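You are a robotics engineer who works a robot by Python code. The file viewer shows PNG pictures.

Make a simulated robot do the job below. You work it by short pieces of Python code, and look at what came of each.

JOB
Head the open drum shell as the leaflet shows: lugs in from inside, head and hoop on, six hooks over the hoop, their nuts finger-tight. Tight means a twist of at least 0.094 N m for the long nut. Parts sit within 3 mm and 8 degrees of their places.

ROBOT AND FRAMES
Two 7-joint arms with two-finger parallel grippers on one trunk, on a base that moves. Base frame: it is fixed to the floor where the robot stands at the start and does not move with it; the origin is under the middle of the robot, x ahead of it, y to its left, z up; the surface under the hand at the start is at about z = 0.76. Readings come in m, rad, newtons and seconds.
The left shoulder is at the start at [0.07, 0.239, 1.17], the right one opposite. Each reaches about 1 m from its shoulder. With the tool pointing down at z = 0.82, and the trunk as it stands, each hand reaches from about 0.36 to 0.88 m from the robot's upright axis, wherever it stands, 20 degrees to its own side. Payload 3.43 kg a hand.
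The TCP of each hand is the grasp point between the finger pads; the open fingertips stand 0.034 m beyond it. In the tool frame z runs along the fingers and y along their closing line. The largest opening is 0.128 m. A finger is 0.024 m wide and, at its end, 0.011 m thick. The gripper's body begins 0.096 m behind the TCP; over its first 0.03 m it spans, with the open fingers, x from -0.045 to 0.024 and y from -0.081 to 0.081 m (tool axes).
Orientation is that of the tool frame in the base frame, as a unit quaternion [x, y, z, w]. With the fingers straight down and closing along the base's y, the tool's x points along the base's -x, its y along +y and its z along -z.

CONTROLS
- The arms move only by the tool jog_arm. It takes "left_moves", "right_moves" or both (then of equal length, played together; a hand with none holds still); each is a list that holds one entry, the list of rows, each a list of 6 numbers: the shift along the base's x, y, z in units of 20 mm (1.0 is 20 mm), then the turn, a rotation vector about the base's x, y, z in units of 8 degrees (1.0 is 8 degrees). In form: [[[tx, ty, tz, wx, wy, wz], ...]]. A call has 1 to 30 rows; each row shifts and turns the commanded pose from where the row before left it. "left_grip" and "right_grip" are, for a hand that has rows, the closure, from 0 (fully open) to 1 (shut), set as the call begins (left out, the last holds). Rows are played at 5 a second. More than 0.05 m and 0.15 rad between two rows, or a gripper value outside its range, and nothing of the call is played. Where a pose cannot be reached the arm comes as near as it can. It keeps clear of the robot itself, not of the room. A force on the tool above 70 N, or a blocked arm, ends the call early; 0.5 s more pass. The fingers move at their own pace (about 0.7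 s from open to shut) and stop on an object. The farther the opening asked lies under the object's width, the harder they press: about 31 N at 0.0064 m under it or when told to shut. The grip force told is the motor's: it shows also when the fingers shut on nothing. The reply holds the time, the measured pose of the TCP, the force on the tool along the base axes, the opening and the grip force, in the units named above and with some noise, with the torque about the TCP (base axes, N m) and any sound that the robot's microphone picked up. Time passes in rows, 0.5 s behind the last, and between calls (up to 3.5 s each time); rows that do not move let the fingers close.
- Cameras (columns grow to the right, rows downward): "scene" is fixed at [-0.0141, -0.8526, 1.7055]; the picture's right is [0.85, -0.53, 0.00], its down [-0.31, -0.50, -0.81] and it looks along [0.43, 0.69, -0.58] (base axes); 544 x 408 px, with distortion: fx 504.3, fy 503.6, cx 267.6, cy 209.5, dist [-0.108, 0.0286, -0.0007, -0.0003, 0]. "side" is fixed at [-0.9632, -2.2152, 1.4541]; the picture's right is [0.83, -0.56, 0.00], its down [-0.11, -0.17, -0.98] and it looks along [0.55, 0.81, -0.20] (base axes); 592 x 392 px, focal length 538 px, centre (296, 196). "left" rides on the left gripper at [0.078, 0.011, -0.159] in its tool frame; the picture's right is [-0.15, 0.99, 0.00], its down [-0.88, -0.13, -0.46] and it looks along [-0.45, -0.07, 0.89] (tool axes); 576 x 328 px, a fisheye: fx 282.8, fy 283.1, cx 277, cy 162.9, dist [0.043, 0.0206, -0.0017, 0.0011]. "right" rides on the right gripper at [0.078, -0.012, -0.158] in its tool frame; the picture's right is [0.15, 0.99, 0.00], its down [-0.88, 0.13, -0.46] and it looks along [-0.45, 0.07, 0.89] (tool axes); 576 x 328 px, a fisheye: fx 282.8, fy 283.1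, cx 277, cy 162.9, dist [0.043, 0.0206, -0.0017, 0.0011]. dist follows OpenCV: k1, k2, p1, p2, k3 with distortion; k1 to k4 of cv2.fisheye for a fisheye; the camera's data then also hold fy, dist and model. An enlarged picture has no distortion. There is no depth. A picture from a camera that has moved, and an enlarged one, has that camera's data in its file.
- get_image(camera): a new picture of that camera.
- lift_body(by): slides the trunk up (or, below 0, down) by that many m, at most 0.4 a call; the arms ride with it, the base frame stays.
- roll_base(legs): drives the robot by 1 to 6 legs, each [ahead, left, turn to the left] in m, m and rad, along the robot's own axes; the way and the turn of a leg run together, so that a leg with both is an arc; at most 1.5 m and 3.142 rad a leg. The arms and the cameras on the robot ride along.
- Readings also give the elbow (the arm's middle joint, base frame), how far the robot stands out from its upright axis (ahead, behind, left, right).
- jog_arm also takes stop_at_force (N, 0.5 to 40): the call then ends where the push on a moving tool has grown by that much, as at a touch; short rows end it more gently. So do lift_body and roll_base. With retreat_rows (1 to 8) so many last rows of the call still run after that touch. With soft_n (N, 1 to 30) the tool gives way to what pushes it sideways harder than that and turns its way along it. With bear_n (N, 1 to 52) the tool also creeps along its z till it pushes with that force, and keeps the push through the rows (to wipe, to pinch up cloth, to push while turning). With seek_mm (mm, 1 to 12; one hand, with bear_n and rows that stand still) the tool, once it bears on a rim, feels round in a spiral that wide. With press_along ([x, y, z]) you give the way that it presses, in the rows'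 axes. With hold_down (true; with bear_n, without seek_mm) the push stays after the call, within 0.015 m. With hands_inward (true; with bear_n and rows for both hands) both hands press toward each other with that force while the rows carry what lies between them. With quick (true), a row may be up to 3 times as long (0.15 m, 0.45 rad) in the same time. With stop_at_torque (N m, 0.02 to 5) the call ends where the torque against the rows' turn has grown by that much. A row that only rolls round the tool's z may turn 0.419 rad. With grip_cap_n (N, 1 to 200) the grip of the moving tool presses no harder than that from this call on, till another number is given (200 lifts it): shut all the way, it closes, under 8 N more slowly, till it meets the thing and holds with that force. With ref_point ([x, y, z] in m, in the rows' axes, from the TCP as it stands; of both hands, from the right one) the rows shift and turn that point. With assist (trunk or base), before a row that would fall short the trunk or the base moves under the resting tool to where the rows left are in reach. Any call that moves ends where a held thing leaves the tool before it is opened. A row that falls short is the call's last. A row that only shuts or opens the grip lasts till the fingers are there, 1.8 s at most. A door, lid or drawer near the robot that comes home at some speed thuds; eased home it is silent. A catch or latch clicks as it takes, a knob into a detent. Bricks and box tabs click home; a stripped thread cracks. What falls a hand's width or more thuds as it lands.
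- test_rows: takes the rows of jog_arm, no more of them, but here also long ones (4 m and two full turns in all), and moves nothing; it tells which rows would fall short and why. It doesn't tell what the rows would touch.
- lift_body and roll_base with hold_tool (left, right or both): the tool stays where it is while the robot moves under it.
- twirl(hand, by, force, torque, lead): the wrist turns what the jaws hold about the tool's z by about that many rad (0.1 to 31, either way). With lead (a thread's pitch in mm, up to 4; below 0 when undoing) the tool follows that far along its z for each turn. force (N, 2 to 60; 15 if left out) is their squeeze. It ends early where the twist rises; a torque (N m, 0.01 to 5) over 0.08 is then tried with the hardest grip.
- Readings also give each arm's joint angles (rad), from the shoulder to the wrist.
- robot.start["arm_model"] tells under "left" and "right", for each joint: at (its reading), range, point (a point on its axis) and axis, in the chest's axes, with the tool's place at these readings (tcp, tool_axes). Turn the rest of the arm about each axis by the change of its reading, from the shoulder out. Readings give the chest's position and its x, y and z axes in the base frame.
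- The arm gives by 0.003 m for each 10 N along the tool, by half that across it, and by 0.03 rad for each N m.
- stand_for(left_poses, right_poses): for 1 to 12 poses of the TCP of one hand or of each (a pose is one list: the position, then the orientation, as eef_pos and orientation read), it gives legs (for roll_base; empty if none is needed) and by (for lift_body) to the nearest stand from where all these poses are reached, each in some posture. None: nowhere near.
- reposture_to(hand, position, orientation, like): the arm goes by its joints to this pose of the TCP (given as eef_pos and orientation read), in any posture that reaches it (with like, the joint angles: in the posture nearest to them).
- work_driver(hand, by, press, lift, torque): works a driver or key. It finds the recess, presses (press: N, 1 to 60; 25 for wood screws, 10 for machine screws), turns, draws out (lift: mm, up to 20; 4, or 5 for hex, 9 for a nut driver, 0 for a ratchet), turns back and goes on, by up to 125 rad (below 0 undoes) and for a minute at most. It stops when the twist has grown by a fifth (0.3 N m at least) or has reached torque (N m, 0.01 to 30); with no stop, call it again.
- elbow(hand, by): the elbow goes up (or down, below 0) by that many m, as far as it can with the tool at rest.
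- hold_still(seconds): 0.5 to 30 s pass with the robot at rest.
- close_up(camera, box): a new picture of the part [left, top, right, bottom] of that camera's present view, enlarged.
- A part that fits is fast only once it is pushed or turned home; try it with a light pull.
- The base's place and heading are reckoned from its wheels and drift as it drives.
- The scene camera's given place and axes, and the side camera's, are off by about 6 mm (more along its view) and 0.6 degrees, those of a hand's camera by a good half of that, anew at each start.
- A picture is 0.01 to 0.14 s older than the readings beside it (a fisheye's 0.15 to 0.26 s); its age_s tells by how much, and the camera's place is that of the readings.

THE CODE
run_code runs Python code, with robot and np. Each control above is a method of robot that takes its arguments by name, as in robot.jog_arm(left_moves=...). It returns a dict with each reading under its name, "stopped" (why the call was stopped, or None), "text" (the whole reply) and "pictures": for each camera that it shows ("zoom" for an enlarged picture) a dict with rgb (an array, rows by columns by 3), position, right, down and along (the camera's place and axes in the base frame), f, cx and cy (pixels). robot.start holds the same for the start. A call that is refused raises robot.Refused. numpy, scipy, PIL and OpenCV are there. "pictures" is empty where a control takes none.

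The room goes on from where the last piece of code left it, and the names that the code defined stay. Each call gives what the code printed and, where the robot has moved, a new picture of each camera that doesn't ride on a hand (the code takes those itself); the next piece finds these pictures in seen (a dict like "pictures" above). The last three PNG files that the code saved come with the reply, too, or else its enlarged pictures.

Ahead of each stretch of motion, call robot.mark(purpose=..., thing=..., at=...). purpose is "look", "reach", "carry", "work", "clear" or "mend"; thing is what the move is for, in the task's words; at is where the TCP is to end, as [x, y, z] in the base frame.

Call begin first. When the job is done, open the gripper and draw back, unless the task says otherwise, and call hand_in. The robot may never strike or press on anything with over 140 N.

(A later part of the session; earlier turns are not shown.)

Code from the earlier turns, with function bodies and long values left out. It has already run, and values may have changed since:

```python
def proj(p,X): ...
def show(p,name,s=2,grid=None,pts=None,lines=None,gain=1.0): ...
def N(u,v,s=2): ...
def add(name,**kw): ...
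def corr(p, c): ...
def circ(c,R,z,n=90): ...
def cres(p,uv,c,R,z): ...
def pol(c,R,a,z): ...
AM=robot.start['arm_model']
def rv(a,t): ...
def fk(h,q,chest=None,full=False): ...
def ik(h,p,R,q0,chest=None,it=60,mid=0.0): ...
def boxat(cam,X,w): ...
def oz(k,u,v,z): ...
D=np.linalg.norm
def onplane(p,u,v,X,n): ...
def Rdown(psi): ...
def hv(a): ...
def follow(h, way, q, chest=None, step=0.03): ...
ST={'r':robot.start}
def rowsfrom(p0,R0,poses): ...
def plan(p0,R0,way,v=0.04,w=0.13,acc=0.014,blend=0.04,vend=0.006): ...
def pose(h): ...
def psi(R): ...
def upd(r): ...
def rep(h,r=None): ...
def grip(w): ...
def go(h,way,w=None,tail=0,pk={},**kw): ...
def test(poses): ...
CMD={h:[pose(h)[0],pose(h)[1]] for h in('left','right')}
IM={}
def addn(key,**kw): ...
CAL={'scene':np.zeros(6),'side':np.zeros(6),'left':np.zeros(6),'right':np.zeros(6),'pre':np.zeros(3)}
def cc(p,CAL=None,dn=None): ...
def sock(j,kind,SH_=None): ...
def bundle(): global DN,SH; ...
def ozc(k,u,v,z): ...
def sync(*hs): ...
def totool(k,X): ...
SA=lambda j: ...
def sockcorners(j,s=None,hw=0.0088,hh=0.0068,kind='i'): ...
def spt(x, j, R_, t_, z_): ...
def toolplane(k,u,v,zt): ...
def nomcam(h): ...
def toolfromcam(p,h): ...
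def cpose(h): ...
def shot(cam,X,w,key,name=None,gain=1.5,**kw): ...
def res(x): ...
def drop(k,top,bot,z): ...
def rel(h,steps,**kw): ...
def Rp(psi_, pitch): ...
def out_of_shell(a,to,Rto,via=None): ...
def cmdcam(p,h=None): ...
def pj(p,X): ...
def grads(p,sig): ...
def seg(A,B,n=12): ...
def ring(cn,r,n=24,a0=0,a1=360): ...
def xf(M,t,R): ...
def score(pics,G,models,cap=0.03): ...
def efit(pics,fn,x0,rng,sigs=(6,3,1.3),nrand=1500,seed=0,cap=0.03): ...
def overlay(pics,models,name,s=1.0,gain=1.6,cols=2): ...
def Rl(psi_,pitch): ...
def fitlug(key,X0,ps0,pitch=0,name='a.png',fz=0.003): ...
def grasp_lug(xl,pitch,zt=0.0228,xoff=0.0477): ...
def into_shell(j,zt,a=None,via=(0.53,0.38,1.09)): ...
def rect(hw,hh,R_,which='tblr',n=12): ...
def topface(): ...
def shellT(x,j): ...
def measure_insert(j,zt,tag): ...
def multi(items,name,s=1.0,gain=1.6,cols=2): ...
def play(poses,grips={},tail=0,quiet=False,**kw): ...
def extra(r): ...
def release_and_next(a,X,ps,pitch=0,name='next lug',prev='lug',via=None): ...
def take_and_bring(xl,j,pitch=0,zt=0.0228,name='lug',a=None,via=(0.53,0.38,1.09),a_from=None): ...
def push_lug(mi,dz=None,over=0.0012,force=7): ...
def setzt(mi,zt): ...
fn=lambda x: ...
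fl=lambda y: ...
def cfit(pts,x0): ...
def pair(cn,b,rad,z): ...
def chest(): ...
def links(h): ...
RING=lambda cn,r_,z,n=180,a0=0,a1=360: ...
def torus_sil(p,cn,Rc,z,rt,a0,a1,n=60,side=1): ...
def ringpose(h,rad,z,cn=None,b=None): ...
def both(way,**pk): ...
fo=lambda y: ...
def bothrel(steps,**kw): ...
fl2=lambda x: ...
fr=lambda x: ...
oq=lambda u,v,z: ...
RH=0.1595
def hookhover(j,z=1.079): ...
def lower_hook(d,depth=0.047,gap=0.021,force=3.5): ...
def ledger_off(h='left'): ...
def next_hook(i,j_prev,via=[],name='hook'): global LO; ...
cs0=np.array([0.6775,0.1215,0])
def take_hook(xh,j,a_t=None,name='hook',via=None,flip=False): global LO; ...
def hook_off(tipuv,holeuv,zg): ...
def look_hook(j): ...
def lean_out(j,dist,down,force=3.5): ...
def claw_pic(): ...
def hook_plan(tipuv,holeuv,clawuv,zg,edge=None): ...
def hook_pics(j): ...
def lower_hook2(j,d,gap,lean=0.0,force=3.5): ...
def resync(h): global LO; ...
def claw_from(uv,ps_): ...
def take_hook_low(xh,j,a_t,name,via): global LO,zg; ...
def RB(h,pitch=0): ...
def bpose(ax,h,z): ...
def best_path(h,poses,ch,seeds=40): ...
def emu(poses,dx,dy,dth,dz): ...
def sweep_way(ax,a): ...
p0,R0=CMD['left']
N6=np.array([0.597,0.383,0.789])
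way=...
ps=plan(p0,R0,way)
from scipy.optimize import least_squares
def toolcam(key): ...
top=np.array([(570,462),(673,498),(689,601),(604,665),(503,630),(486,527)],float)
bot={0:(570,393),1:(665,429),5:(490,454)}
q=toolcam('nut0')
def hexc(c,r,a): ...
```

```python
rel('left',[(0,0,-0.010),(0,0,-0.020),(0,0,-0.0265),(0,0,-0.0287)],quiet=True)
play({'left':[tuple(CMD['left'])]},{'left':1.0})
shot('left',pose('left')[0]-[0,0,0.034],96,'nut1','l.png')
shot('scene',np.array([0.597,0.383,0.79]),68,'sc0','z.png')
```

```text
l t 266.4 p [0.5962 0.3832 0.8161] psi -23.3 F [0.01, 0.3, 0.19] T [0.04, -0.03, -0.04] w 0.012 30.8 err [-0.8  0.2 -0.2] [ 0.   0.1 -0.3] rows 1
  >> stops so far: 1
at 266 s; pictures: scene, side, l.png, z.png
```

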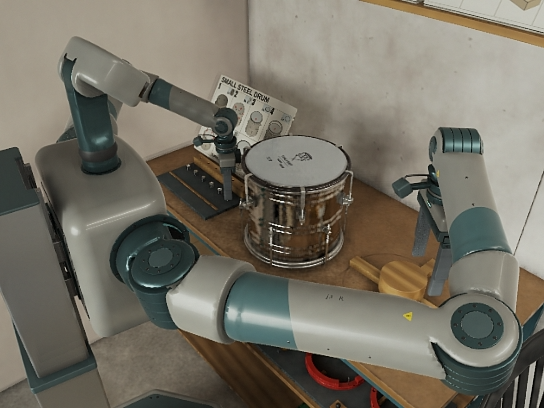

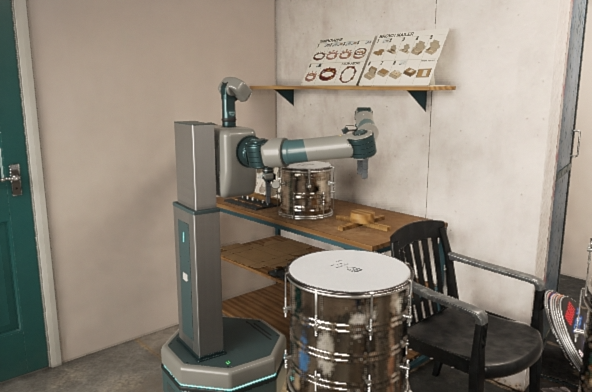

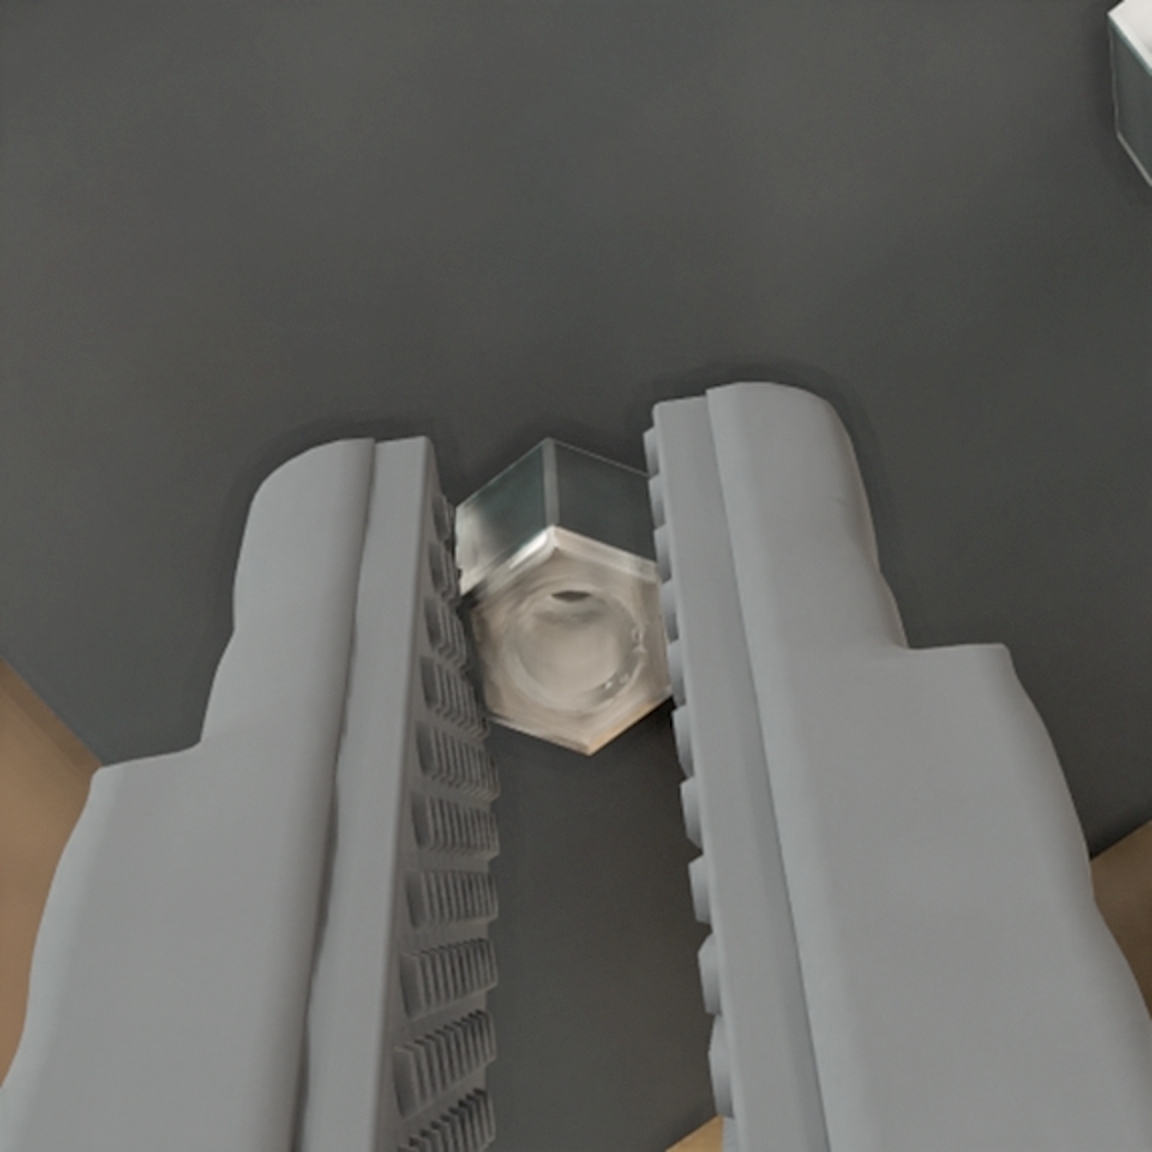

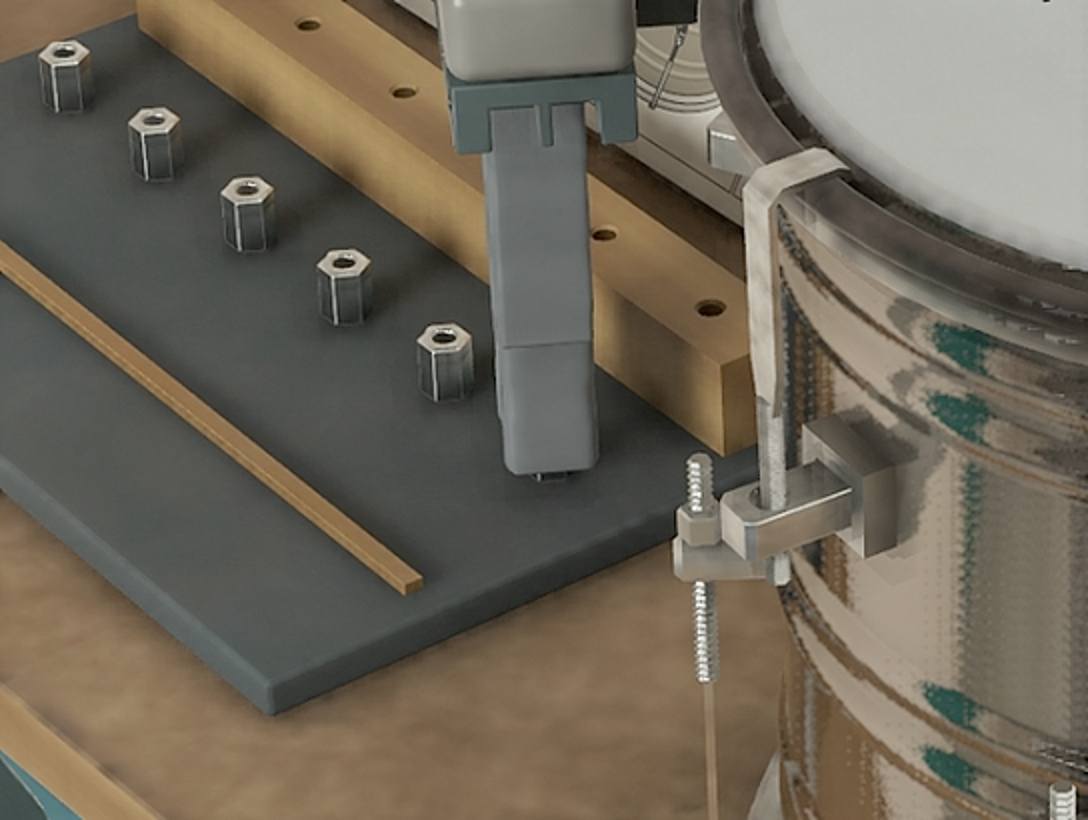

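```python
q0=toolcam('nut0');q1=toolcam('nut1')
o1={'t0':(553,527),'t3':(591,754),'b0':(548,438)}
def f(x):
    T=hexc(x[:3],x[5]/np.sqrt(3),x[3]);B=T+[0,0,x[4]]
    d=np.array([x[6],x[7],0.0287])
    a=np.r_[(proj(q0,T+d)-np.array([N(*t) for t in top])).ravel(),(proj(q0,B[list(bot)]+d)-np.array([N(*t) for t in bot.values()])).ravel()]
    b=(proj(q1,np.array([T[0],T[3],B[0]]))-np.array([N(*t) for t in o1.values()])).ravel()
    return np.r_[a,b,x[6]/0.0003,x[7]/0.0005]
o=least_squares(f,[0,0,0.028,0,0.016,0.013,0,0]);print((o.x*[1e3,1e3,1e3,57.3,1e3,1e3,1e3,1e3]).round(2),np.abs(o.fun).max())
print(np.array(AM['right']['range']))
ax=np.r_[cs0[:2],0]+hv(242)*RH;print(ax)
cp,cR=chest()
def family(h,p,R,ch,n=60):
    rg=np.array(AM[h]['range']);rs=np.random.RandomState(0);out=[]
    for s in range(n):
        q=rs.uniform(rg[:,0]*0.9,rg[:,1]*0.9);q,e=ik(h,p,R,q,ch,it=60)
        if e<0.001: out.append((q,fk(h,q,ch,True)[2]))
    return out
for dz in(0.2,0.27):
    ch=(cp+[0,0,dz],cR)
    for hd in(2,62,122):
        F=[x for x in family('right',*bpose(ax,hd,0.91),ch) if x[0][2]<0.2 and x[0][4]<0.8]
        F.sort(key=lambda t:t[1][3][2])
        print('dz',dz,'hd',hd)
        for q,P in F[::max(1,len(F)//7)]: print('   ',q.round(2),'elbow',P[3].round(2),'wrist',P[5].round(2))
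```

```text
[ 2.13  0.25 21.5  -0.67 15.76 12.5  -0.04 -0.12] 0.9065686293711224
[[-1.1519  2.9671]
 [-0.4014  2.5656]
 [-2.5656  2.5656]
 [ 0.0349  2.5133]
 [-2.8623  2.8623]
 [-2.0071  2.0071]
 [-3.002   3.002 ]]
[ 0.6026 -0.0193  0.    ]
dz 0.2 hd 2
    [-0.02  0.1  -1.01  1.66 -1.54 -0.98 -1.57] elbow [ 0.16 -0.31  0.94] wrist [ 0.34 -0.03  0.91]
    [-0.24 -0.11 -0.66  1.66 -1.86 -0.61 -1.51] elbow [ 0.08 -0.23  0.95] wrist [ 0.34 -0.03  0.91]
    [-0.31 -0.21 -0.52  1.66 -2.07 -0.46 -1.39] elbow [ 0.05 -0.19  0.97] wrist [ 0.34 -0.03  0.91]
    [-0.37 -0.32 -0.4   1.66 -2.39 -0.34 -1.16] elbow [ 0.04 -0.15  0.99] wrist [ 0.34 -0.03  0.91]
    [ 0.54  0.2  -1.78  1.66 -1.05 -1.66 -1.38] elbow [ 0.37 -0.35  1.  ] wrist [ 0.34 -0.03  0.91]
    [ 0.58  0.19 -1.84  1.66 -1.01 -1.71 -1.35] elbow [ 0.38 -0.35  1.01] wrist [ 0.34 -0.03  0.91]
    [ 0.73  0.13 -2.04  1.66 -0.85 -1.86 -1.23] elbow [ 0.43 -0.33  1.04] wrist [ 0.34 -0.03  0.91]
    [ 0.84  0.06 -2.21  1.66 -0.69 -1.98 -1.11] elbow [ 0.46 -0.3   1.07] wrist [ 0.34 -0.03  0.91]
dz 0.2 hd 62
    [-0.09 -0.03 -0.1   1.66 -1.61  0.99 -1.57] elbow [ 0.14 -0.29  0.94] wrist [ 0.48 -0.25  0.91]
    [ 0.01  0.3  -0.52  1.66 -1.22  0.56 -1.67] elbow [ 0.19 -0.41  0.96] wrist [ 0.48 -0.25  0.91]
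    [ 0.15  0.47 -0.82  1.66 -0.73  0.34 -2.  ] elbow [ 0.23 -0.47  0.99] wrist [ 0.48 -0.25  0.91]
    [ 0.22  0.52 -0.94  1.66 -0.4   0.28 -2.28] elbow [ 0.26 -0.49  1.  ] wrist [ 0.48 -0.25  0.91]
    [ 0.35  0.58 -1.15  1.66  0.25  0.27 -2.84] elbow [ 0.29 -0.51  1.02] wrist [ 0.48 -0.25  0.91]
    [ 0.36  0.58 -1.17  1.66 -2.83 -0.28  0.26] elbow [ 0.3  -0.51  1.03] wrist [ 0.48 -0.25  0.91]
    [ 0.38  0.59 -1.21  1.66  0.41  0.29 -2.97] elbow [ 0.3  -0.51  1.03] wrist [ 0.48 -0.25  0.91]
    [ 0.61  0.63 -1.56  1.66 -2.09 -0.45 -0.33] elbow [ 0.36 -0.52  1.07] wrist [ 0.48 -0.25  0.91]
    [ 0.9   0.57 -2.01  1.66 -1.72 -0.74 -0.51] elbow [ 0.44 -0.51  1.13] wrist [ 0.48 -0.25  0.91]
    [ 1.12  0.43 -2.39  1.66 -1.5  -1.03 -0.52] elbow [ 0.5  -0.46  1.18] wrist [ 0.48 -0.25  0.91]
dz 0.2 hd 122
    [ 0.65 -0.04 -0.16  0.59 -1.65  1.98 -1.93] elbow [ 0.44 -0.28  1.05] wrist [ 0.74 -0.24  0.91]
    [ 0.66  0.02 -0.36  0.59 -1.45  1.91 -1.93] elbow [ 0.44 -0.3   1.05] wrist [ 0.74 -0.24  0.91]
    [ 0.69  0.07 -0.61  0.59 -1.22  1.83 -1.95] elbow [ 0.45 -0.31  1.06] wrist [ 0.74 -0.24  0.91]
    [ 0.77  0.14 -1.    0.59 -0.86  1.72 -2.02] elbow [ 0.46 -0.33  1.08] wrist [ 0.74 -0.24  0.91]
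    [ 0.83  0.17 -1.25  0.59 -0.63  1.66 -2.08] elbow [ 0.47 -0.34  1.09] wrist [ 0.74 -0.24  0.91]
    [ 1.    0.17 -1.93  0.59 -0.    1.6  -2.28] elbow [ 0.5  -0.34  1.13] wrist [ 0.74 -0.24  0.91]
    [ 1.07  0.12 -2.26  0.59 -2.83 -1.61  0.75] elbow [ 0.52 -0.33  1.15] wrist [ 0.74 -0.24  0.91]
dz 0.27 hd 2
    [ 0.02  0.08 -1.06  1.42 -1.64 -1.03 -1.32] elbow [ 0.18 -0.31  1.01] wrist [ 0.34 -0.03  0.91]
    [-0.18 -0.09 -0.67  1.42 -2.05 -0.7  -1.2 ] elbow [ 0.1  -0.24  1.02] wrist [ 0.34 -0.03  0.91]
    [-0.25 -0.2  -0.5   1.42 -2.33 -0.57 -1.04] elbow [ 0.07 -0.2   1.03] wrist [ 0.34 -0.03  0.91]
    [-0.27 -0.23 -0.46  1.42  0.73  0.55  2.15] elbow [ 0.07 -0.19  1.03] wrist [ 0.34 -0.03  0.91]
    [-0.32 -0.35 -0.29  1.42 -2.83 -0.46 -0.7 ] elbow [ 0.06 -0.14  1.05] wrist [ 0.34 -0.03  0.91]
    [ 0.49  0.15 -1.81  1.42 -1.08 -1.61 -1.2 ] elbow [ 0.35 -0.33  1.06] wrist [ 0.34 -0.03  0.91]
    [ 0.58  0.12 -1.96  1.42 -0.96 -1.71 -1.13] elbow [ 0.38 -0.32  1.08] wrist [ 0.34 -0.03  0.91]
    [ 0.71  0.05 -2.17  1.42 -0.76 -1.84 -1.01] elbow [ 0.42 -0.29  1.1 ] wrist [ 0.34 -0.03  0.91]
dz 0.27 hd 62
    [-0.06 -0.03 -0.08  1.42 -1.48  1.   -1.82] elbow [ 0.16 -0.28  1.01] wrist [ 0.48 -0.25  0.91]
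    [ 0.03  0.24 -0.52  1.42 -1.01  0.66 -1.98] elbow [ 0.19 -0.39  1.02] wrist [ 0.48 -0.25  0.91]
    [ 0.14  0.39 -0.81  1.42 -0.54  0.5  -2.28] elbow [ 0.23 -0.44  1.04] wrist [ 0.48 -0.25  0.91]
    [ 0.25  0.46 -1.04  1.42 -0.09  0.45 -2.61] elbow [ 0.27 -0.47  1.06] wrist [ 0.48 -0.25  0.91]
    [ 0.36  0.51 -1.24  1.42 -2.83 -0.46  0.23] elbow [ 0.3  -0.48  1.08] wrist [ 0.48 -0.25  0.91]
    [ 0.36  0.51 -1.24  1.42 -2.83 -0.46  0.23] elbow [ 0.3  -0.48  1.08] wrist [ 0.48 -0.25  0.91]
    [ 0.39  0.51 -1.28  1.42 -2.75 -0.47  0.17] elbow [ 0.31 -0.48  1.09] wrist [ 0.48 -0.25  0.91]
    [ 0.77  0.5  -1.96  1.42 -1.92 -0.79 -0.33] elbow [ 0.42 -0.48  1.15] wrist [ 0.48 -0.25  0.91]
    [ 0.81  0.48 -2.03  1.42 -1.87 -0.83 -0.35] elbow [ 0.43 -0.47  1.16] wrist [ 0.48 -0.25  0.91]
    [ 1.01  0.34 -2.45  1.42 -1.55 -1.12 -0.4 ] elbow [ 0.49 -0.42  1.2 ] wrist [ 0.48 -0.25  0.91]
dz 0.27 hd 122
at 266 s; pictures: none, as the robot has not moved
```

```python
robot.mark(purpose='carry',thing='long nut 1',at=[0.597,0.383,0.956])
r=upd(robot.lift_body(by=0.14,hold_tool='right'))
print(r['text'])
for h in('left','right'):
    shot(h,pose(h)[0]+pose(h)[1][:,2]*0.034,96,'up'+h)
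show(cc(IM['upleft']),'l.png',gain=1.5)
resync('left');resync('right')
print(CMD['left'][0],psi(CMD['left'][1]),CMD['right'][0],psi(CMD['right'][1]))
```

```text
clock: 269.1
left_eef_pos: [0.5961, 0.3855, 0.9548]
left_orientation: [0.202, 0.979, 0.0, -0.001]
left_ft_force: [1.1, 0.0, 0.4]
left_ft_torque: [-0.01, 0.03, -0.02]
left_gripper_width: 0.012
left_gripper_force: 30.9
left_joint angles: [1.721, 1.18, -2.105, 1.906, 1.491, -1.178, 0.319]
left_elbow: [0.342, 0.5647, 1.3267]
right_eef_pos: [0.6178, -0.4022, 1.0782]
right_orientation: [0.257, 0.966, 0.0, -0.001]
right_ft_force: [-0.6, -0.3, -0.1]
right_ft_torque: [-0.02, 0.01, 0.0]
right_gripper_width: 0.1
right_gripper_force: 0.0
right_joint angles: [1.532, 1.054, -1.506, 1.998, -1.576, 1.604, -1.679]
right_elbow: [0.3889, -0.6547, 1.3061]
trunk travel left (down, up): [-0.791, 0.149]
robot x, y, heading: [0.0815, -0.0568, -0.002]
stands out: [0.593, 0.299, 0.707, 0.67]
chest position: [0.0854, -0.0606, 1.3114]
chest axes: [[1.0, 0.0008, -0.0034], [-0.0008, 1.0, -0.0003], [0.0034, 0.0003, 1.0]]
stops so far: 1
[0.5964 0.3849 0.9545] -23.306536569823308 [ 0.6187 -0.4019  1.0785] -29.76953980878007
at 269 s; pictures: scene, side, l.png
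```

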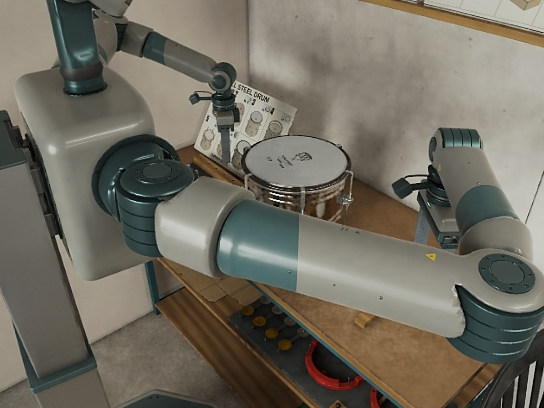

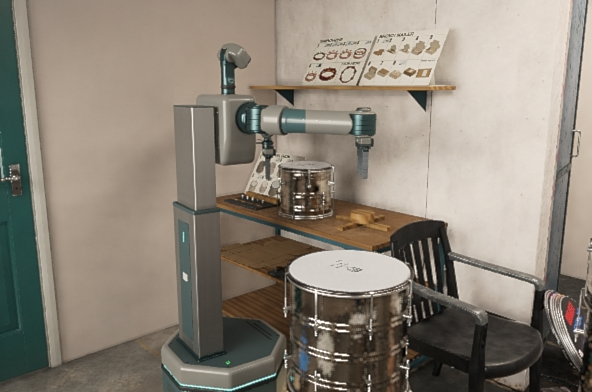

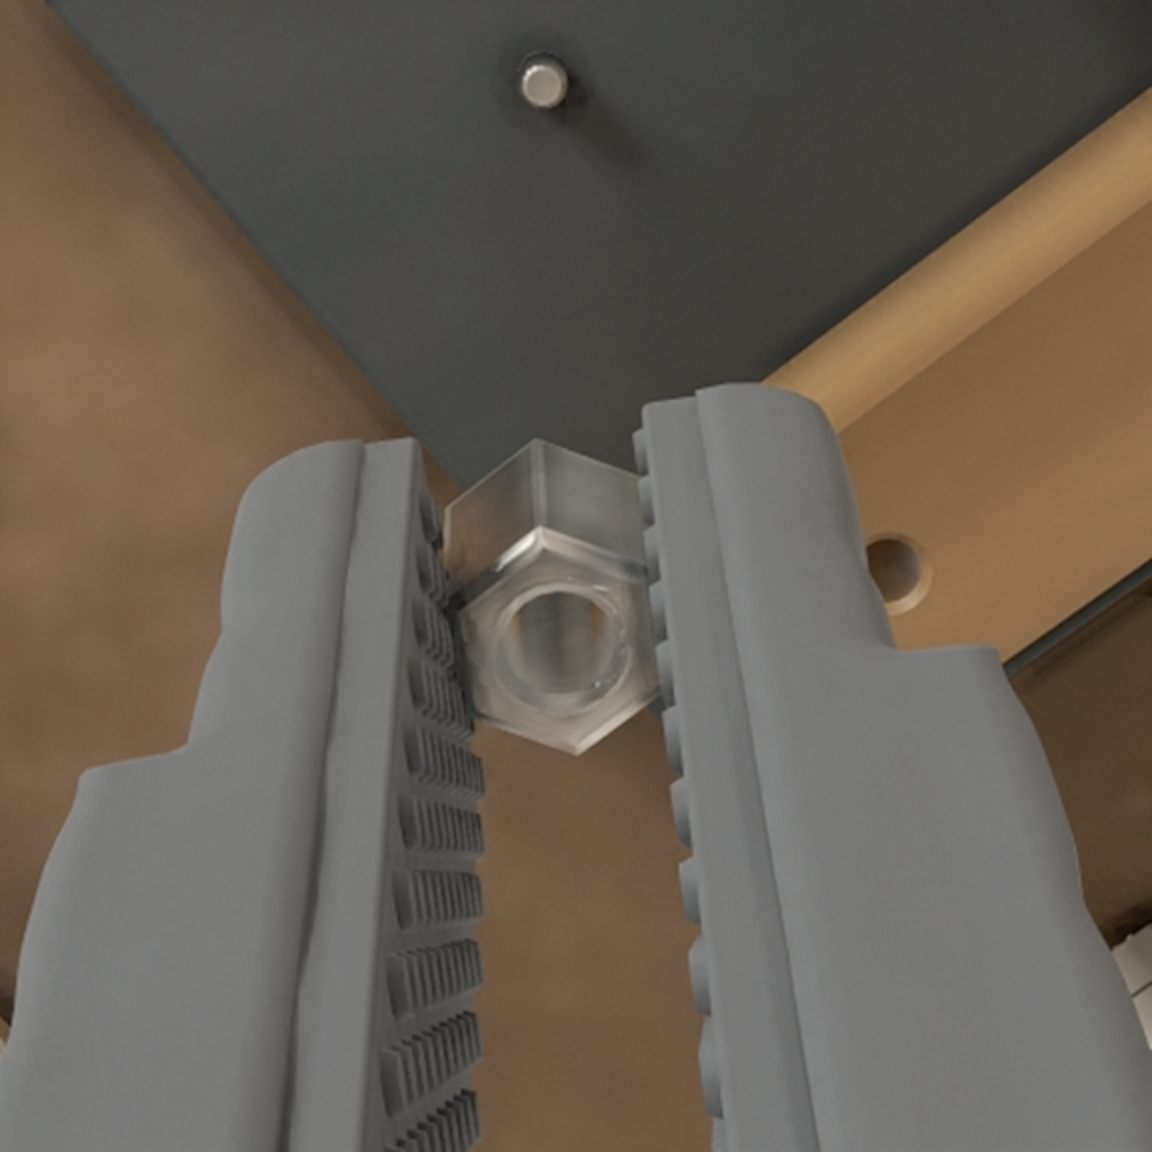

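```python
AL=242.
ax=np.r_[cs0[:2],0]+hv(AL)*RH
HO=ax+hv(AL)*0.065   # handover axis
ZL=1.092
wl=[(np.array([0.585,0.37,1.10]),Rdown(-15),0.06),(np.r_[(HO+hv(80)*0.08)[:2],1.102],Rdown(55),0.04),(np.r_[HO[:2],ZL],Rdown(62))]
ZR=ZL-0.028-0.008-0.0117
pre=bpose(HO-hv(62)*0.03,62,ZR)
pl=plan(*CMD['left'],wl);pr=plan(*CMD['right'],[pre])
print(len(pl),len(pr))
test({'left':pl,'right':pr})
w=[pr[len(pr)//3],pr[2*len(pr)//3],pre,bpose(HO,62,ZR),bpose(ax+hv(AL)*0.05,30,0.93),bpose(ax+hv(200)*0.02,0,0.895)]+[bpose(ax,62+t,0.905) for t in(-62,-30,0,30,64,30,0,-30,-64,-30,0,30,64,0,-64)]
test({'right':w})
ch=chest()
for name,ps_ in [('sweep',[pre]+[bpose(ax,62+t,0.908) for t in range(0,-63,-15)]+[bpose(ax,62+t,0.908) for t in range(-60,63,15)])]:
    b=best_path('right',ps_,ch,seeds=20)
    for m,st,qs in b[:4]:
        print(round(m,2),round(st,2));print(qs[[0,1,5,10,-1]].round(2))
```

```text
17 19
test: every row is in reach
test: every row is in reach
0.24 0.77
[[ 0.22  0.86 -0.8   2.27  1.2  -0.14  2.69]
 [ 0.68  0.68 -1.57  1.84  1.34  0.39  2.56]
 [ 0.03  0.12 -1.07  1.83  1.75  1.07  1.38]
 [ 0.09  0.42 -0.65  1.84  1.8  -0.39  1.74]
 [ 0.68  0.19 -0.73  0.91  2.11 -1.7   1.39]]
0.24 0.74
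[[ 0.56  0.98 -1.25  2.27  1.89  0.17  2.07]
 [ 0.68  0.68 -1.57  1.84  1.34  0.38  2.56]
 [ 0.03  0.12 -1.07  1.83  1.75  1.06  1.38]
 [ 0.09  0.42 -0.65  1.84  1.8  -0.39  1.74]
 [ 0.68  0.19 -0.73  0.91  2.11 -1.7   1.39]]
0.24 0.63
[[ 0.46  0.96 -1.12  2.27  2.1   0.1   1.84]
 [ 0.11  0.44 -0.69  1.84  1.84 -0.36  1.72]
 [-0.01  0.1  -1.02  1.83  1.73  1.01  1.37]
 [ 0.09  0.43 -0.66  1.84  1.81 -0.38  1.74]
 [ 0.68  0.19 -0.73  0.91  2.11 -1.7   1.39]]
0.24 0.61
[[ 0.35  0.93 -0.98  2.27  0.03 -0.05 -2.39]
 [ 0.3   0.59 -1.01  1.84 -0.4   0.13 -2.18]
 [-0.09  0.04 -0.91  1.83 -1.47 -0.88 -1.8 ]
 [ 0.11  0.45 -0.7   1.84 -1.3   0.35 -1.43]
 [ 0.76  0.26 -1.01  0.91 -0.79  1.59 -1.84]]
at 269 s; pictures: scene, side
```

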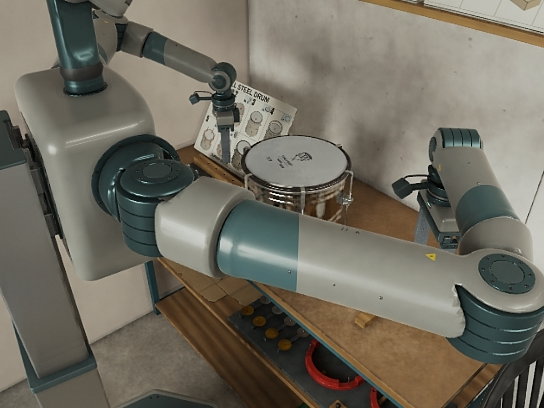

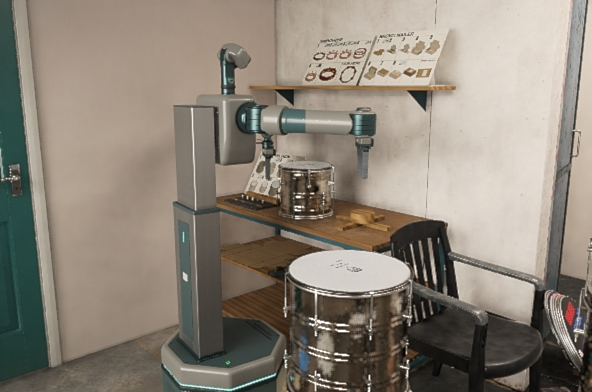

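```python
pre=bpose(HO-hv(62)*0.032,62,ZR)
pr=plan(*CMD['right'],[bpose(HO-hv(62)*0.065,62,ZR)+(0.03,),pre])
robot.mark(purpose='carry',thing='long nut 1',at=[float(HO[0]),float(HO[1]),ZL])
play({'left':pl,'right':pr},{'right':grip(0.026)})
r=ST['r'];print(r['right_joint angles'],r['right_elbow'],r['left_joint angles'],r['left_elbow'])
X=pose('left')[0]-[0,0,0.036]
shot('right',X,96,'ho_r0','r.png');shot('left',X-hv(62)*0.015,110,'ho_l0','l.png')
show(cc(IM['ho_r0']['raw']),'a.png',gain=1.4)
```

```text
l t 274.3 p [ 0.5723 -0.0794  1.0928] psi 61.8 F [0.6, 0.1, 0.5] T [0.02, 0.03, 0.04] w 0.012 30.8 err [ 0.2 -2.7  0.8] [ 0.2  0.3 -0.2] rows 19
r t 274.3 p [ 0.5457 -0.128   1.0466] psi -59.1 F [-0.9, 0.6, 0.9] T [0.02, 0.01, -0.02] w 0.0259 0.1 err [1.3 0.8 2.3] [-0.3 -0.2 -0.2] rows 19
  >> stops so far: 1
[0.398, 0.955, -1.04, 2.288, -0.625, -0.072, -1.728] [0.2701, -0.6343, 1.0685] [1.909, 0.216, -1.913, 1.946, 1.796, -1.213, 2.71] [0.5527, 0.2445, 1.4399]
at 274 s; pictures: scene, side, r.png, l.png, a.png
```

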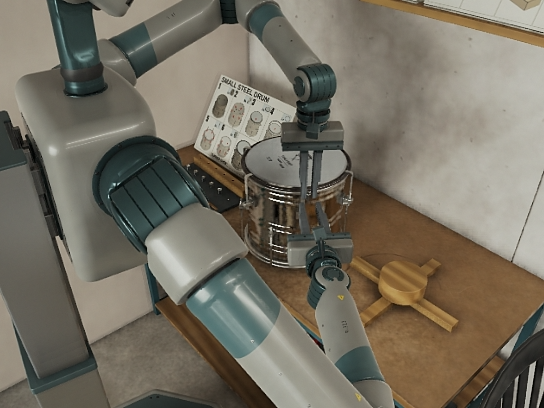

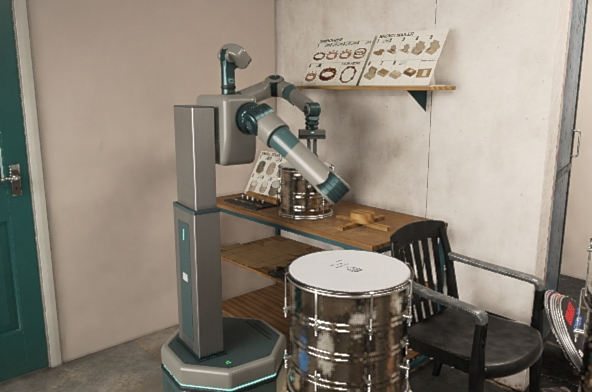

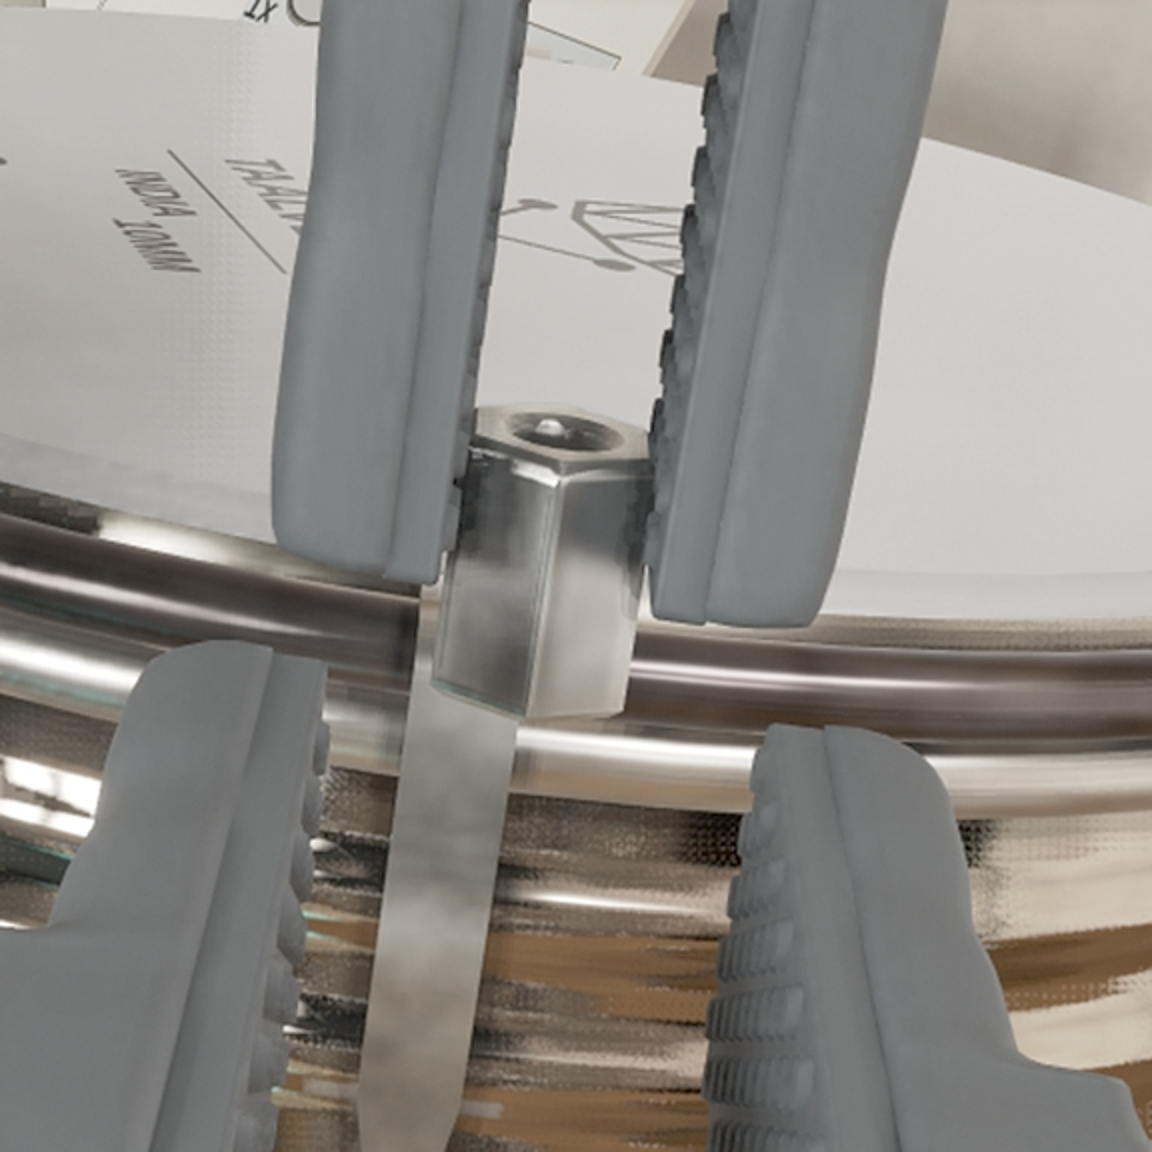

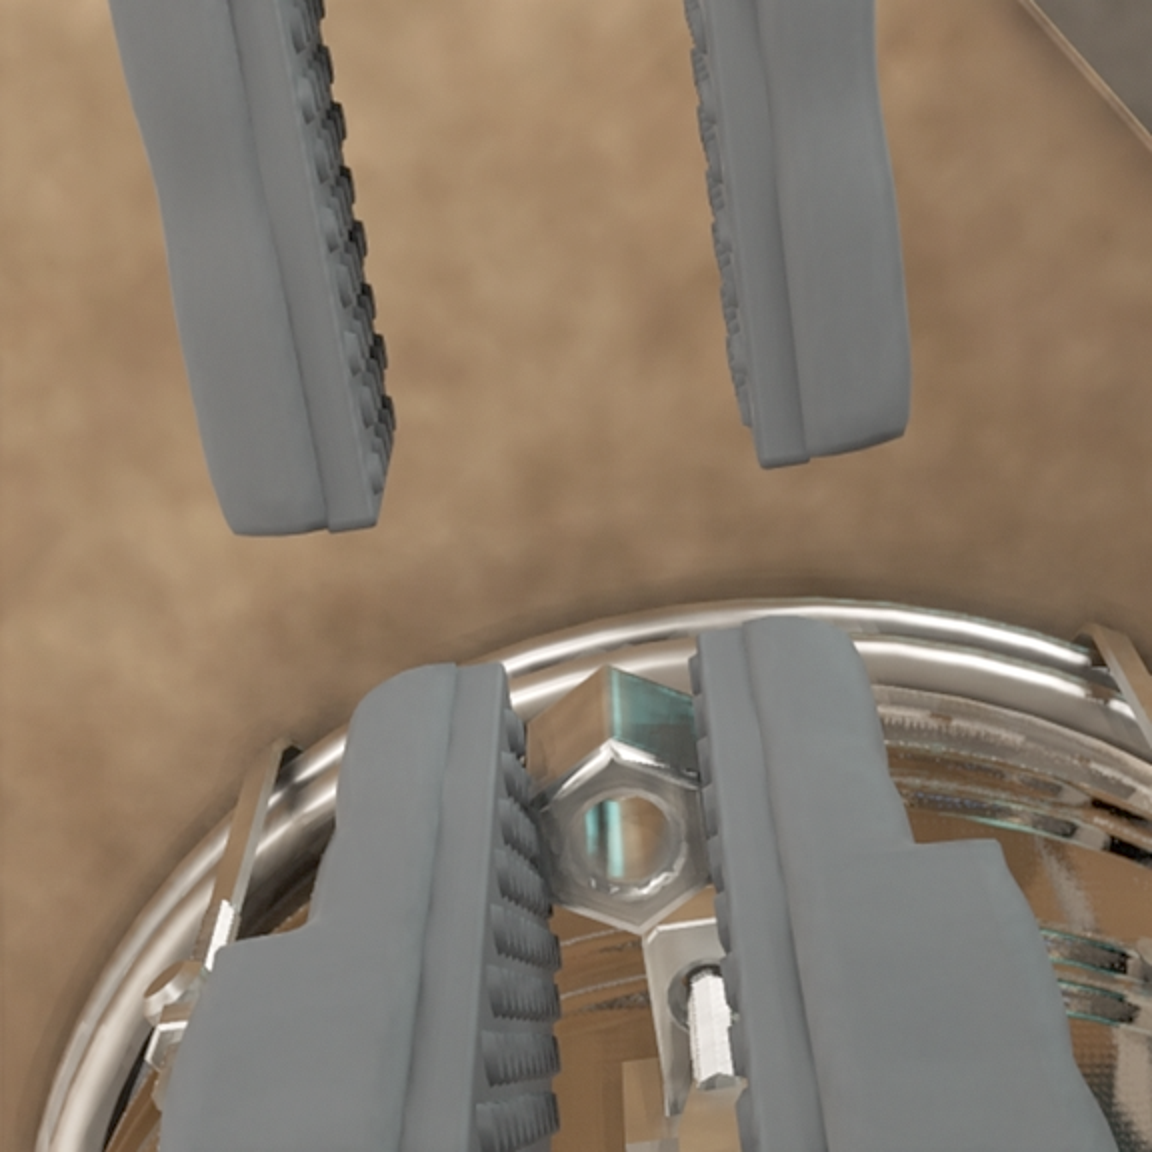

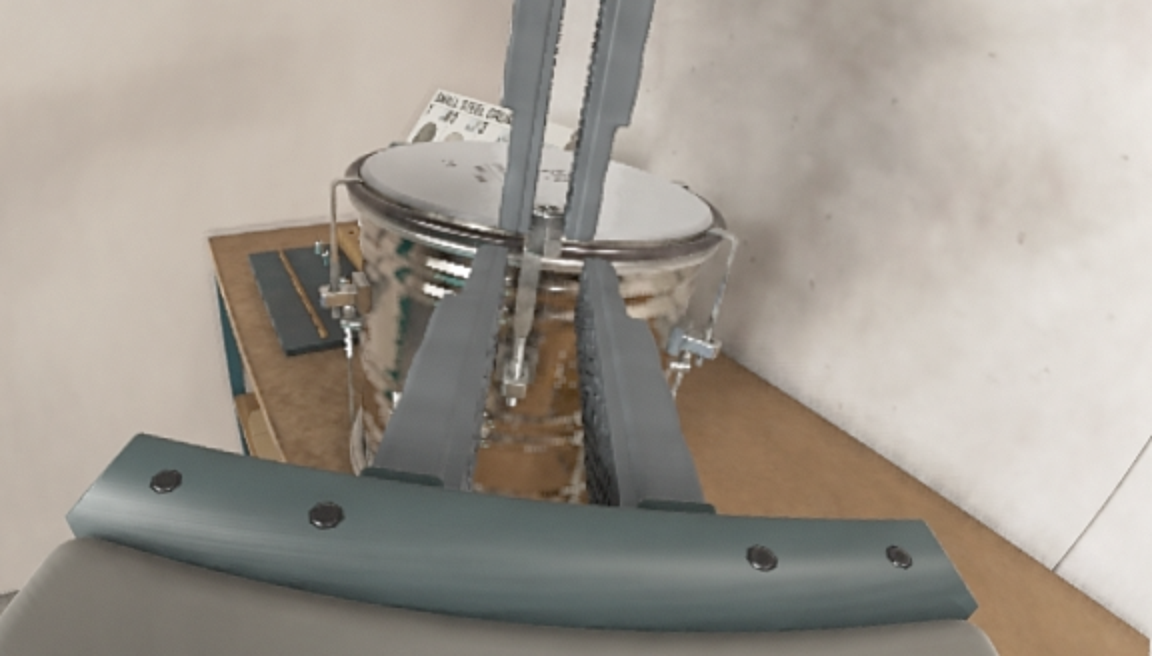

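```python
FT=0.0117
def tipc(w): return np.array([[FT,-(w/2+0.00085),0.034],[FT,(w/2+0.00085),0.034]])
qr=toolcam('ho_r0');ql=toolcam('ho_l0')
print('right own tips',toolplane('ho_r0',322,661,0.034)*1e3,toolplane('ho_r0',768,725,0.034)*1e3)
print('left own tips',toolplane('ho_l0',503,663,0.034)*1e3,toolplane('ho_l0',699,632,0.034)*1e3)
Rl,Rr=IM['ho_l0']['R'],IM['ho_r0']['R'];Rrl=Rr.T@Rl;t0=Rr.T@(IM['ho_l0']['tcp']-IM['ho_r0']['tcp'])
px=lambda L:np.array([N(*t) for t in L])
def f(x):
    t=x[:3];q=dict(qr);q['position']=qr['position']+x[3:6];q2=dict(ql);q2['position']=ql['position']+x[9:12]
    L2R=lambda X:X@Rrl.T+t;R2L=lambda X:(X-t)@Rrl
    nut=np.array([[x[6]+0.0074,0,x[7]],[x[6]+0.0074,0,x[7]+x[8]]])
    return np.r_[(proj(q,tipc(0.0259))-px([(322,661),(768,725)])).ravel(),(proj(q,L2R(tipc(0.012))[::-1])-px([(437,583),(652,620)])).ravel(),
      (proj(q,L2R(nut))-px([(562,472),(528,718)])).ravel(),(proj(q2,R2L(tipc(0.0259)))-px([(761,466),(377,524)])).ravel(),
      (proj(q2,tipc(0.012))-px([(503,663),(699,632)])).ravel(),(proj(q2,nut)-px([(611,744),(609,666)])).ravel(),x[3:6]/0.002,x[9:12]/0.0007]
print(L2:=tipc(0.012)@Rrl.T+t0)
def f2(x):
    t=x[:3];q=dict(qr);q['position']=qr['position']+x[3:6];q2=dict(ql);q2['position']=ql['position']+x[9:12]
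    L2R=lambda X:X@Rrl.T+t;R2L=lambda X:(X-t)@Rrl
    nut=np.array([[x[6]+0.0074,0,x[7]],[x[6]+0.0074,0,x[7]+x[8]]])
    lt=L2R(tipc(0.012));lt=lt[np.argsort(lt[:,1])];rt=R2L(tipc(0.0259));rt=rt[np.argsort(rt[:,1])]
    return np.r_[(proj(q,tipc(0.0259))-px([(322,661),(768,725)])).ravel(),(proj(q,lt)-px([(437,583),(652,620)])).ravel(),
      (proj(q,L2R(nut))-px([(562,472),(528,718)])).ravel(),(proj(q2,rt)-px([(377,524),(761,466)])).ravel(),
      (proj(q2,tipc(0.012))-px([(503,663),(699,632)])).ravel(),(proj(q2,nut)-px([(611,744),(609,666)])).ravel(),x[3:6]/0.002,x[9:12]/0.0007]
o=least_squares(f2,np.r_[t0,0,0,0,0,0.028,0.016,0,0,0],x_scale=1e-3);print(t0*1e3,(o.x*1e3).round(2),o.fun.round(1))
nutR=Rrl@np.array([o.x[6],0,o.x[7]])+o.x[:3];print('nut top centre in right tool',nutR*1e3)
for h in('left','right'): print(h,ledger_off(h)*1e3,(CMD[h][0]-cpose(h)[0])*1e3,(CMD[h][0]-cpose(h)[0])*1e3)
```

```text
right own tips [ 11.7756 -14.5077  34.    ] [11.6453 13.164  34.    ]
left own tips [11.5261 -6.9493 34.    ] [11.7299  7.0975 34.    ]
[[ 0.0133  0.0066  0.0449]
 [ 0.0134 -0.0071  0.0448]]
[47.3955 -0.0543 56.4841] [48.06 -0.36 56.16 -0.24  0.62  0.71 -0.38 26.86 16.82  0.19  0.02 -0.33] [ 0.4  0.7  0.8 -0.3  0.7  1.4 -0.4 -1.5  0.1  0.  -1.7 -0.3 -0.8  0.1  2.2  0.   0.8 -0.9 -1.6  0.8 -0.3  0.1 -0.4 -0.1 -0.1  0.3  0.4  0.3  0.
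 -0.5]
nut top centre in right tool [21.2016 -0.5307 56.5885]
left [ 0.3576  2.2921 -0.8728] [ 0.9115  1.906  -0.9456] [ 0.9115  1.906  -0.9456]
right [-0.8008 -0.493  -1.8412] [-0.3065 -0.1704 -1.3824] [-0.3065 -0.1704 -1.3824]
at 274 s; pictures: none, as the robot has not moved
```

```python
CAL['right']=np.array(CAL['right'],float);CAL['right'][:3]+=[-0.00024,0.00062,0.0006]
Rr=CMD['right'][1];d=Rr@np.array([0.0006,-0.0005,0.0296])
robot.mark(purpose='reach',thing='long nut 1 (hand over)',at=[float(v) for v in CMD['right'][0]+d])
rel('right',[d*0.3,d*0.65,d*0.9,d],stop_at_force=6)
X=pose('left')[0]-[0,0,0.036]
shot('right',X,96,'ho_r1','r.png')
```

```text
r t 276.1 p [ 0.5591 -0.1019  1.0472] psi -77.7 F [-0.4, 0.0, -0.4] T [-0.02, 0.02, 0.02] w 0.0259 0.1 err [1.2 0.5 2.3] [-0.3 -0.1 -0.5] rows 4
  >> stops so far: 1
at 276 s; pictures: scene, side, r.png
```

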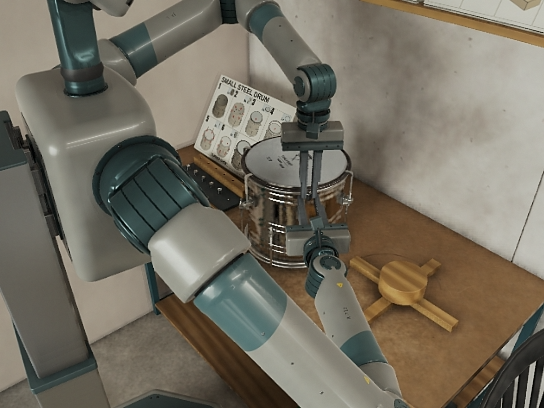

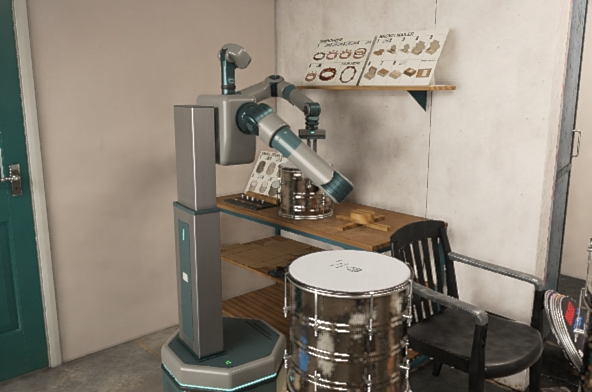

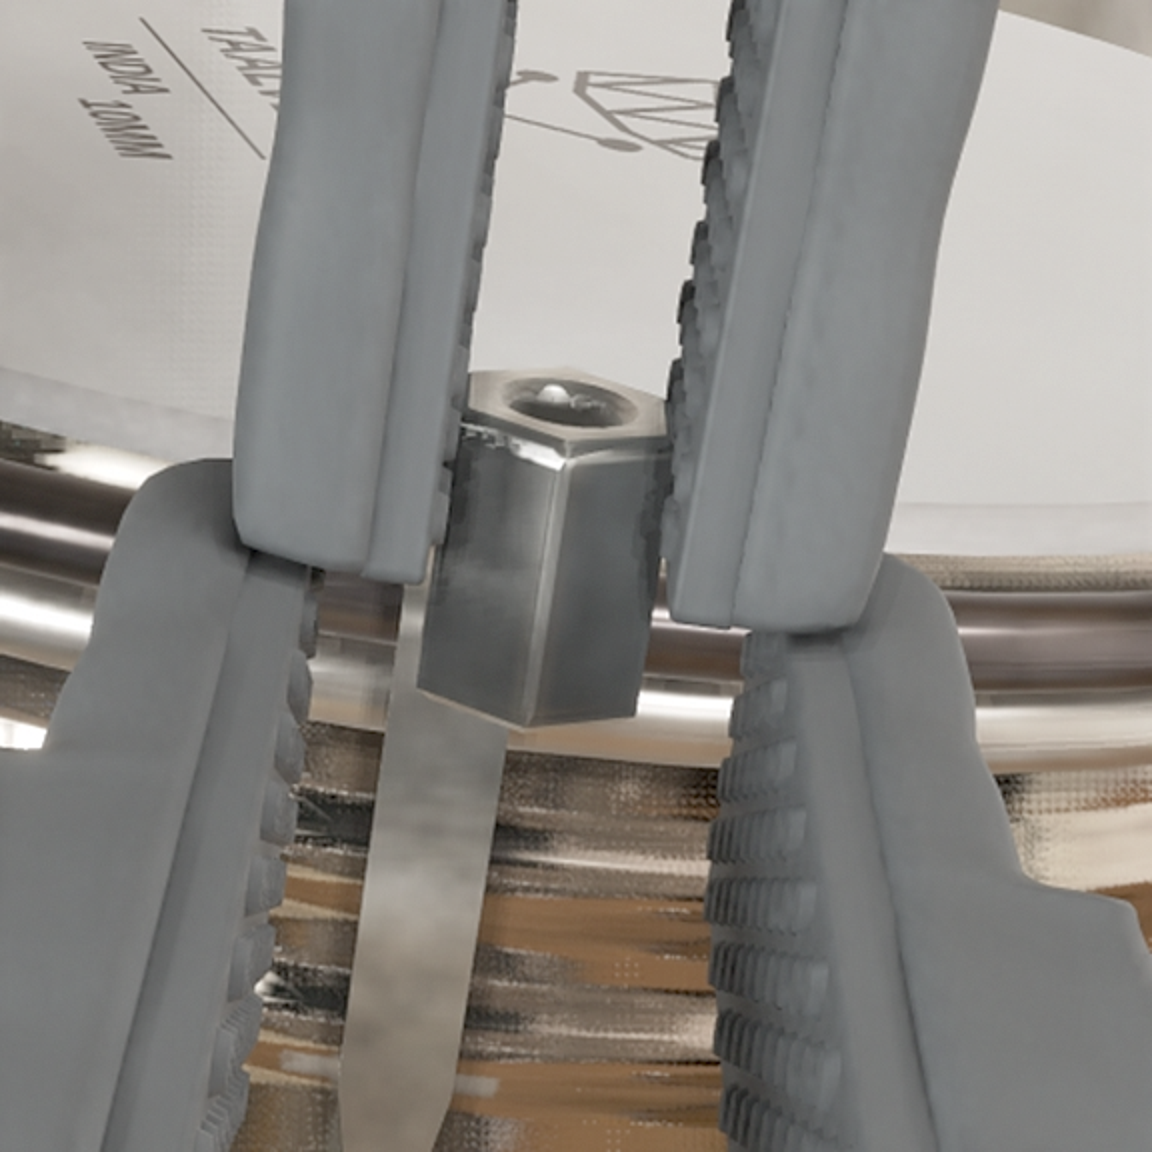

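```python
play({'right':[tuple(CMD['right'])]},{'right':1.0})
r=ST['r'];print(r['left_ft_force'],r['left_gripper_width'])
if 0.011<r['right_gripper_width']<0.0135:
    play({'left':[tuple(CMD['left'])]},{'left':grip(0.026)})
Xl=np.r_[ax[:2],0.94]
shot('right',Xl,70,'lg_r0','r.png');shot('left',np.r_[ax[:2],0.98],96,'lg_l0','l.png')
shot('right',X,96,'ho_r2','a.png')
```

```text
r t 276.7 p [ 0.5587 -0.1017  1.0473] psi -59.2 F [0.53, -0.1, 0.03] T [-0.04, 0.06, 0.0] w 0.0121 31.3 err [0.8 0.7 2.4] [-0.1 -0.  -0.3] rows 1
  >> stops so far: 1
[-1.7, 0.8, 0.6] 0.012
l t 277.5 p [ 0.5718 -0.079   1.0931] psi 61.8 F [-0.34, 0.16, -0.5] T [-0.02, -0.02, 0.01] w 0.0262 0.1 err [-0.3 -2.3  1.1] [ 0.2  0.4 -0.2] rows 1
  >> stops so far: 1
at 277 s; pictures: scene, side, r.png, l.png, a.png
```

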